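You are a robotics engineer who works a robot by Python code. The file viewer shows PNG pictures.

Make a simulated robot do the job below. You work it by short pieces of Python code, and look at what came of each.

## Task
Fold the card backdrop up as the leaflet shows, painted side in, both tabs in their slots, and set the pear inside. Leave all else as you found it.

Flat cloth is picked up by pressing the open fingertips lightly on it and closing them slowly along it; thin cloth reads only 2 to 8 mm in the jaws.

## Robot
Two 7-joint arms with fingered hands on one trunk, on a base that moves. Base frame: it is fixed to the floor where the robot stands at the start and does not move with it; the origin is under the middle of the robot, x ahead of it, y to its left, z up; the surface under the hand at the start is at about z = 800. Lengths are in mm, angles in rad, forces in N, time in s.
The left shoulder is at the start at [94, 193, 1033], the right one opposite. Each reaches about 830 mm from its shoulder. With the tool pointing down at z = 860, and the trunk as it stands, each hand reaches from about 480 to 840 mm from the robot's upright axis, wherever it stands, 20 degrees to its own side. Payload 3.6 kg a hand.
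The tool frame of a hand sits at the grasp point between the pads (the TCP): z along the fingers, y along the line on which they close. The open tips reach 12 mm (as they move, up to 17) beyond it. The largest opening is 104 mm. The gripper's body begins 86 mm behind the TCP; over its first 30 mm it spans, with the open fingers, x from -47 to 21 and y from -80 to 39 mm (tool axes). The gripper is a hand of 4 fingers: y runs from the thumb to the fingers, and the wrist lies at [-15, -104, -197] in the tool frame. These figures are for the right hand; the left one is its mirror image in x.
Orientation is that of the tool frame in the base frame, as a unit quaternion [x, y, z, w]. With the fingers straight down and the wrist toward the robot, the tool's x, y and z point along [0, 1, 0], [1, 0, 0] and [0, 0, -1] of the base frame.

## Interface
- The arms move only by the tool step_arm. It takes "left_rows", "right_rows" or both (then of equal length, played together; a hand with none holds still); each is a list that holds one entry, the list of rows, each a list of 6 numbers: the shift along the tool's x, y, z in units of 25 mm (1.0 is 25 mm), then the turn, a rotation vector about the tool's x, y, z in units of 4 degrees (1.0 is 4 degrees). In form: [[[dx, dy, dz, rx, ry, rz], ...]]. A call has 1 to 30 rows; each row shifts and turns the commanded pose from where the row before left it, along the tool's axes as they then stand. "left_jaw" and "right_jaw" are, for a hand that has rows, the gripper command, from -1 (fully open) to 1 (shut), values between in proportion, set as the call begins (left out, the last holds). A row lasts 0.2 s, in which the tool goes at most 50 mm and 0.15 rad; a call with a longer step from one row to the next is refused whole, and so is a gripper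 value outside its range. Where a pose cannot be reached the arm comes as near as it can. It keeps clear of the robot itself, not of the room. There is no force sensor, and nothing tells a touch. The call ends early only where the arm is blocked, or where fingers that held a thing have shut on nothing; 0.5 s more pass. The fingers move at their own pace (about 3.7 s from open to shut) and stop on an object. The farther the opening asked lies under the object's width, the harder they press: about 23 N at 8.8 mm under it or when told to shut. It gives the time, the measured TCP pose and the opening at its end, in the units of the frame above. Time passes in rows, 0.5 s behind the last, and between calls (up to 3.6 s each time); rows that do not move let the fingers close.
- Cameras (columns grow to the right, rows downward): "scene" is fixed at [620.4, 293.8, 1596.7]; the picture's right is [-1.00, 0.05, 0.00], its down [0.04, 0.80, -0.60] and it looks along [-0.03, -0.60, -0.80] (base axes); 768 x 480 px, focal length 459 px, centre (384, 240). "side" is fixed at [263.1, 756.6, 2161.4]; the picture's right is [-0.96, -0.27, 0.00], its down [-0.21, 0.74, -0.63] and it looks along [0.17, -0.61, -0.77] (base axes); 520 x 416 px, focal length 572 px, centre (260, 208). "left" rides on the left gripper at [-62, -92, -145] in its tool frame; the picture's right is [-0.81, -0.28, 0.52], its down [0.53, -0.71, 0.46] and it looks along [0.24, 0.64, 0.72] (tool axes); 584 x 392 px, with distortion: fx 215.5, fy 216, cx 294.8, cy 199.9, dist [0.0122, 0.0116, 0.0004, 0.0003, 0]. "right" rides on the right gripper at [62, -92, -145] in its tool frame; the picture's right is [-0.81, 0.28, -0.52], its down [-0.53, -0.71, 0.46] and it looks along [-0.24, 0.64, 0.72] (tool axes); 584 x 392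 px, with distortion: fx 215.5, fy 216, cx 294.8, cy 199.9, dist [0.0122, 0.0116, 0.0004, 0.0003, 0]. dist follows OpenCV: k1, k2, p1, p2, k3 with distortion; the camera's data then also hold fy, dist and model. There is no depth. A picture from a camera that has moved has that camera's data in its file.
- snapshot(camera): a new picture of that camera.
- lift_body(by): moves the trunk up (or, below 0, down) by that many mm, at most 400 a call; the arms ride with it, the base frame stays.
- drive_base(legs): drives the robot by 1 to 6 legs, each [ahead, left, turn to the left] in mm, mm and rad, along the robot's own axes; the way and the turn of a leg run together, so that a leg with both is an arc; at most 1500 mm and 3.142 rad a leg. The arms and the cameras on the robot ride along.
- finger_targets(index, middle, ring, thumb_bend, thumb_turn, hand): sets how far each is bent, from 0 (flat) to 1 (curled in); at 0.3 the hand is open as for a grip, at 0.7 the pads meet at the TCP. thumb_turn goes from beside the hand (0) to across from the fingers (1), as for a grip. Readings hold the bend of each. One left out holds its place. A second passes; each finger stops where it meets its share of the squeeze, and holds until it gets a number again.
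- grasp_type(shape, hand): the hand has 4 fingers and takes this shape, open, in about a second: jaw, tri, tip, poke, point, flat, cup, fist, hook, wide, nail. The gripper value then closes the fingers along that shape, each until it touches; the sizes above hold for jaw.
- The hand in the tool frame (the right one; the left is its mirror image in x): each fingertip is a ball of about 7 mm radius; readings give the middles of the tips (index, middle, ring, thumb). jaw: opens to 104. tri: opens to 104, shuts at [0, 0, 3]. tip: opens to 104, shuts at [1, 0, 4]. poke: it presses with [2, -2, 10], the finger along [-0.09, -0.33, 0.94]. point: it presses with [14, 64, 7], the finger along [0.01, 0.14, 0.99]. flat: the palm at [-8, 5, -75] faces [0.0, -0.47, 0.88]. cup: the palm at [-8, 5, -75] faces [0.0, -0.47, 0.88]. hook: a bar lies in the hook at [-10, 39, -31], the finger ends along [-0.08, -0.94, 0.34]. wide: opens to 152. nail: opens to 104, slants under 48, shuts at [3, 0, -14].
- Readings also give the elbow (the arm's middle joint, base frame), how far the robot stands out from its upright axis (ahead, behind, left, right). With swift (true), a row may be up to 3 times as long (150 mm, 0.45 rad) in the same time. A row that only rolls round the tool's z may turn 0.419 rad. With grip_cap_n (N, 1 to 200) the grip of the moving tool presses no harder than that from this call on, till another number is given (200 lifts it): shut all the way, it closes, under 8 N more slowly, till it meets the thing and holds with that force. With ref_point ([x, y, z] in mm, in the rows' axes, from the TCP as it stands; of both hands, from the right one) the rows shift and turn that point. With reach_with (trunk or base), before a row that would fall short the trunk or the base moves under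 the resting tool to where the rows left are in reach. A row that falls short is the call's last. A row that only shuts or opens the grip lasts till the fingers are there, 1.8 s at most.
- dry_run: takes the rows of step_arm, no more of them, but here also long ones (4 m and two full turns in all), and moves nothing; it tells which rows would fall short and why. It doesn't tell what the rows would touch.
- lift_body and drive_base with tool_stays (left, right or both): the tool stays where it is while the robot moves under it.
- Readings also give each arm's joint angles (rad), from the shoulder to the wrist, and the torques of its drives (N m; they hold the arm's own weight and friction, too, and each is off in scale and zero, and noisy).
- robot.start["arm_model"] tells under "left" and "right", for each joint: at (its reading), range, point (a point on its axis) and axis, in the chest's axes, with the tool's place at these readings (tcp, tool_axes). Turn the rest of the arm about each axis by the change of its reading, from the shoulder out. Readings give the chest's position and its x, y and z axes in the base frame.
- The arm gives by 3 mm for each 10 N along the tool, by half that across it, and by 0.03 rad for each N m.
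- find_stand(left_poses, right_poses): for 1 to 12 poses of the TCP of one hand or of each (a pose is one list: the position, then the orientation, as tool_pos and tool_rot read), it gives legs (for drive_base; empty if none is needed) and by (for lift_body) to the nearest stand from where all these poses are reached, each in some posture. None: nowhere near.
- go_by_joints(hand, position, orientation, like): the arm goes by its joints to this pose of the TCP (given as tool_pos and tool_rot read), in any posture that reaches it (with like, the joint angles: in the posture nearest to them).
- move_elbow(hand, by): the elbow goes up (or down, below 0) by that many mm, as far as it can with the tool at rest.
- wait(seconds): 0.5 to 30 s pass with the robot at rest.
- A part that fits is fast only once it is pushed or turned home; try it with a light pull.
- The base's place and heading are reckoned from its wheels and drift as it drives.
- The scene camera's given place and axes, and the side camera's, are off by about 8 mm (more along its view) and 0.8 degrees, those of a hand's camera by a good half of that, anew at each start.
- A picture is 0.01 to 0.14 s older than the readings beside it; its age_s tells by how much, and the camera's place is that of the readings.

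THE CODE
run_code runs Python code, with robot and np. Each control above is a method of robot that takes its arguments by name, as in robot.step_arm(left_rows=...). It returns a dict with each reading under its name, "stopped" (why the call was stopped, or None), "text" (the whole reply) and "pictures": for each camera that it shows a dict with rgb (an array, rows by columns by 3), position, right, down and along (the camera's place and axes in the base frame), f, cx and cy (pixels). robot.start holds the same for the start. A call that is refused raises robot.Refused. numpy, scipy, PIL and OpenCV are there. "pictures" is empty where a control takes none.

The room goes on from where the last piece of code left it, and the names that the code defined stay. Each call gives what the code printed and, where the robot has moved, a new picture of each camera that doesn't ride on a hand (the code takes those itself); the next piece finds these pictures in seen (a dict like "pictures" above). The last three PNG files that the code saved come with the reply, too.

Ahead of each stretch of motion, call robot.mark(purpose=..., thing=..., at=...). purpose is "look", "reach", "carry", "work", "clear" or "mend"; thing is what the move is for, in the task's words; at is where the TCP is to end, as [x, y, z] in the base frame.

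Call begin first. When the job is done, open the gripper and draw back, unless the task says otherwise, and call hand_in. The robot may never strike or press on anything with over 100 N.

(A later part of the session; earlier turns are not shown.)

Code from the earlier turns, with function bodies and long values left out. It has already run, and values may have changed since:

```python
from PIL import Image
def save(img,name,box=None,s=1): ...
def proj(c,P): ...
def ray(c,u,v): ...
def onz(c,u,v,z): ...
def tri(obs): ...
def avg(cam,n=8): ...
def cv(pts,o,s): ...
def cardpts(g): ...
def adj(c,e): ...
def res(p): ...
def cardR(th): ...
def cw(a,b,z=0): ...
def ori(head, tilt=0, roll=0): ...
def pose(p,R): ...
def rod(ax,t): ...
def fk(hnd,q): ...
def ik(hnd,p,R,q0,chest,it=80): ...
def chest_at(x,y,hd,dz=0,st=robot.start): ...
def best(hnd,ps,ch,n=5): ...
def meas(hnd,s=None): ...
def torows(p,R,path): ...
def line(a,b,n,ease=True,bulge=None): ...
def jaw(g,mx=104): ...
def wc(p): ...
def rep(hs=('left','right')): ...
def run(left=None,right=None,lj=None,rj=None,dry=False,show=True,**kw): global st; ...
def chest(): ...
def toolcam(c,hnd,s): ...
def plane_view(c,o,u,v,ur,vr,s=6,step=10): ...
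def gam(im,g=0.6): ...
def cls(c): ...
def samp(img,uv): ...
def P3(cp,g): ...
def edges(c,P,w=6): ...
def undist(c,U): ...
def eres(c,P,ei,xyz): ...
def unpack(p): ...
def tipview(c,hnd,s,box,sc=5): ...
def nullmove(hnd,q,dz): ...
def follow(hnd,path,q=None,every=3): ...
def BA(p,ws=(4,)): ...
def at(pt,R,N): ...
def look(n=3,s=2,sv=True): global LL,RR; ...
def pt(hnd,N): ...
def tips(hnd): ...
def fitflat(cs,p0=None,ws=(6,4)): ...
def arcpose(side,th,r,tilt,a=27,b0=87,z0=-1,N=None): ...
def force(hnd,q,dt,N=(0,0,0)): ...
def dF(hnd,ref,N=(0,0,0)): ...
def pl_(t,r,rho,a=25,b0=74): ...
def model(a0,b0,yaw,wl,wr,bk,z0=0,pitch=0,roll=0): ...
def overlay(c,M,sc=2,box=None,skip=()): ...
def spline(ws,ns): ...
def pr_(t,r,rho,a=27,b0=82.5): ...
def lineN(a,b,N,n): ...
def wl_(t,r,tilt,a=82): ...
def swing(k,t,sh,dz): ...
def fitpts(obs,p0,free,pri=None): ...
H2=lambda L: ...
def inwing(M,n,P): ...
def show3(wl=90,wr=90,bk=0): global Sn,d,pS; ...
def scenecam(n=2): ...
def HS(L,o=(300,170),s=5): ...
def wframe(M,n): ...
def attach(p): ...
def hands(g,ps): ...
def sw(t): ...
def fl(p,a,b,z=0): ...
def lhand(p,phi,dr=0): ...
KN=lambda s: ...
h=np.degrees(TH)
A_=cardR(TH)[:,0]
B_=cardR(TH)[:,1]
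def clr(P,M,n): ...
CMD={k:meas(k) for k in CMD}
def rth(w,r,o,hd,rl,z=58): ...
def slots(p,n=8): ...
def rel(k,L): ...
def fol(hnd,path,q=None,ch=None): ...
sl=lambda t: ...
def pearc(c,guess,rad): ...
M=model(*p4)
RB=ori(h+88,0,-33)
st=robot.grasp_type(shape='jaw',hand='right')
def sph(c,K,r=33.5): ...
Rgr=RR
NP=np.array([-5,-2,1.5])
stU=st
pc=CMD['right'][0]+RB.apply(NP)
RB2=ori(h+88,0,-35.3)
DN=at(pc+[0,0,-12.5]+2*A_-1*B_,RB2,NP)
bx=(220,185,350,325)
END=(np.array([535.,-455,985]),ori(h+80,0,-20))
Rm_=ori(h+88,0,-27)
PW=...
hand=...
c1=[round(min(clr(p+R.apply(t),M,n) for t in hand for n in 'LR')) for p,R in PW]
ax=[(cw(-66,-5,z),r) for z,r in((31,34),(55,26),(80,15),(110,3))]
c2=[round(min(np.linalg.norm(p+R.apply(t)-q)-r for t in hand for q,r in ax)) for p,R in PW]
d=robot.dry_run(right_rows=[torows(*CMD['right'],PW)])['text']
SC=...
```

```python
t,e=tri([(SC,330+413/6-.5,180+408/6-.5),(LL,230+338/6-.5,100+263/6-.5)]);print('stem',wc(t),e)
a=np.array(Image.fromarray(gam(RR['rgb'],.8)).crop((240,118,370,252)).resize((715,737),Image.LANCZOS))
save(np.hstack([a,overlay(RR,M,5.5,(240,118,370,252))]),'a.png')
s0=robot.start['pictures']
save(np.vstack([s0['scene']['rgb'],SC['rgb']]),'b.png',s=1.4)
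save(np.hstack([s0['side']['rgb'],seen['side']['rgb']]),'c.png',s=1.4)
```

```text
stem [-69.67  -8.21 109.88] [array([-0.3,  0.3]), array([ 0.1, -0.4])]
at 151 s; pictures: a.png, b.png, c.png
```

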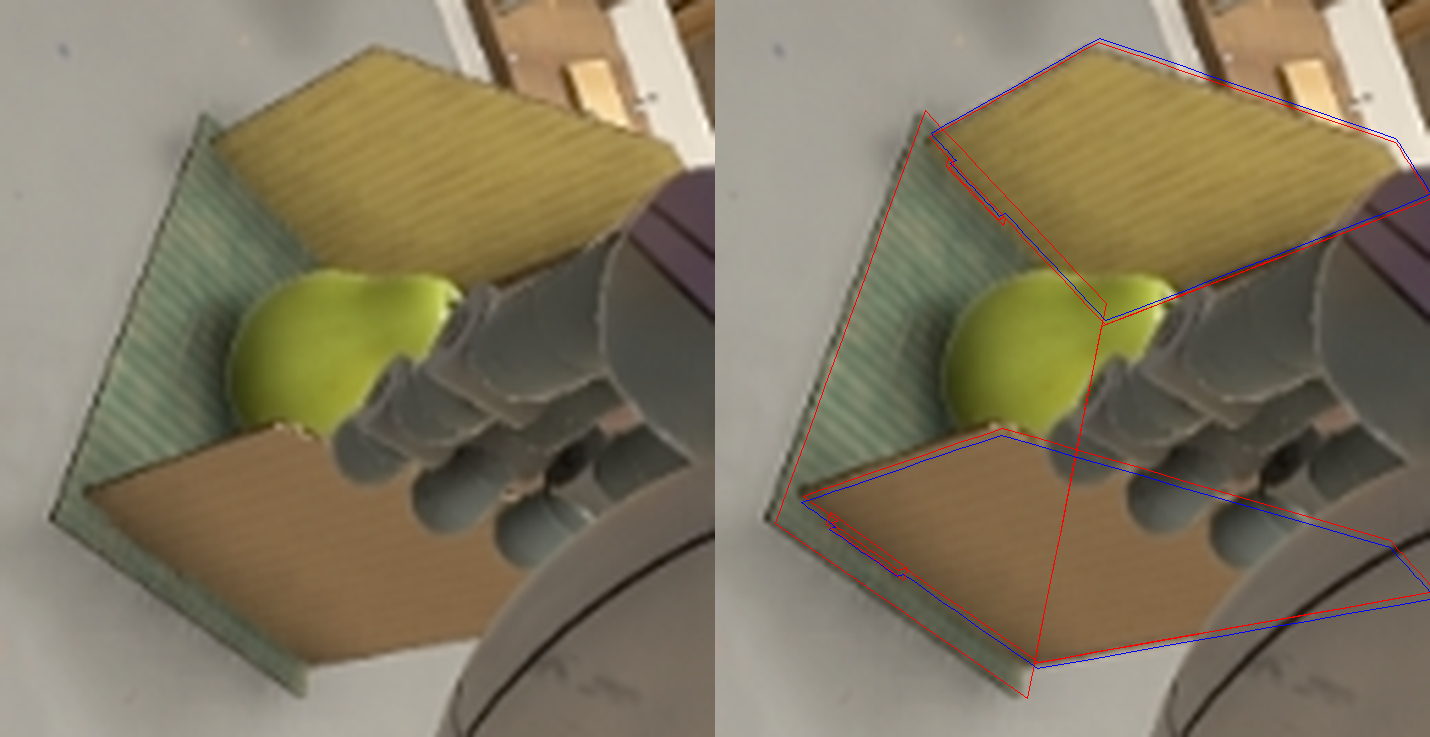

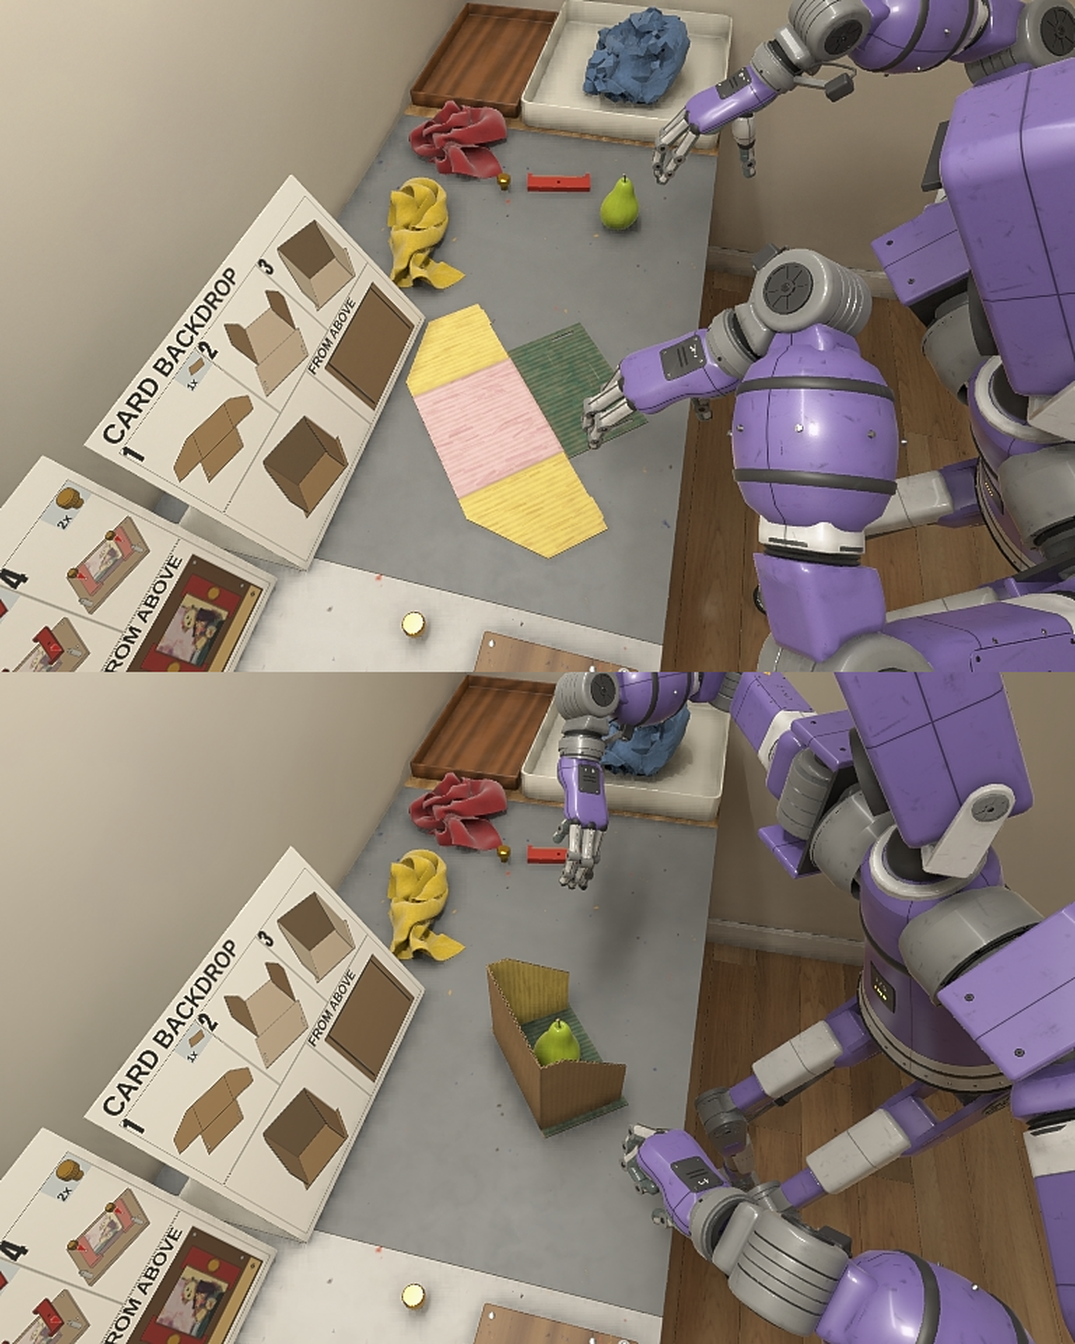

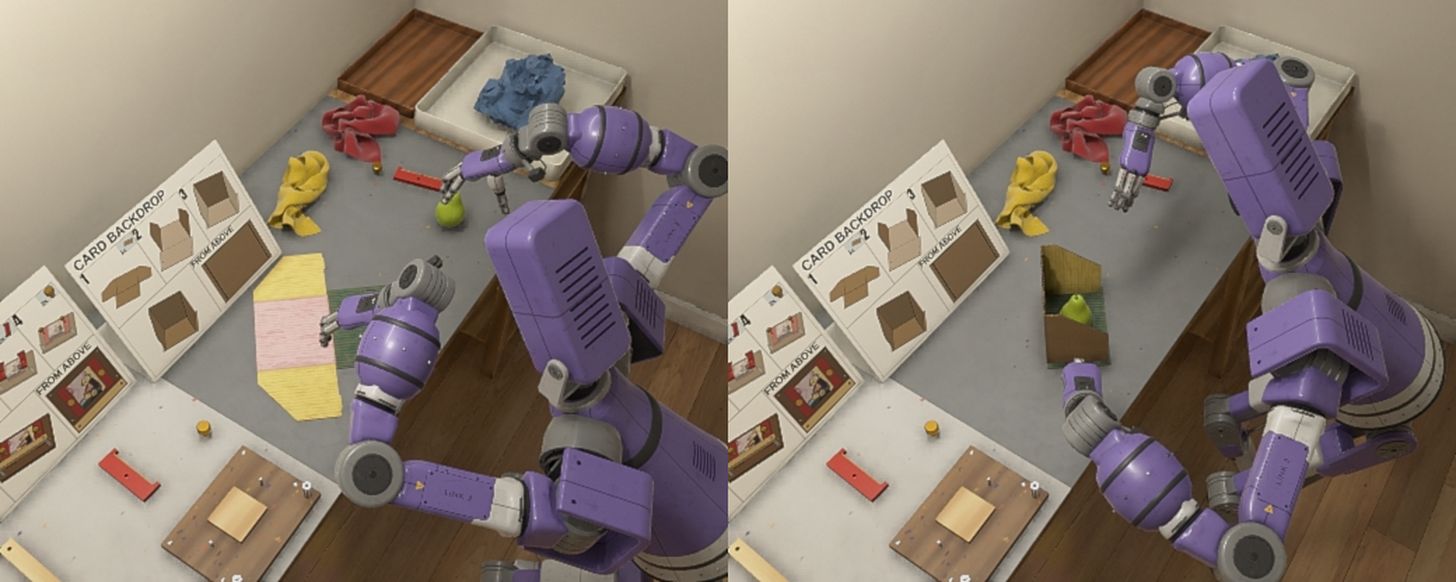

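Request:
hand_in()

```text
Handed in.
```

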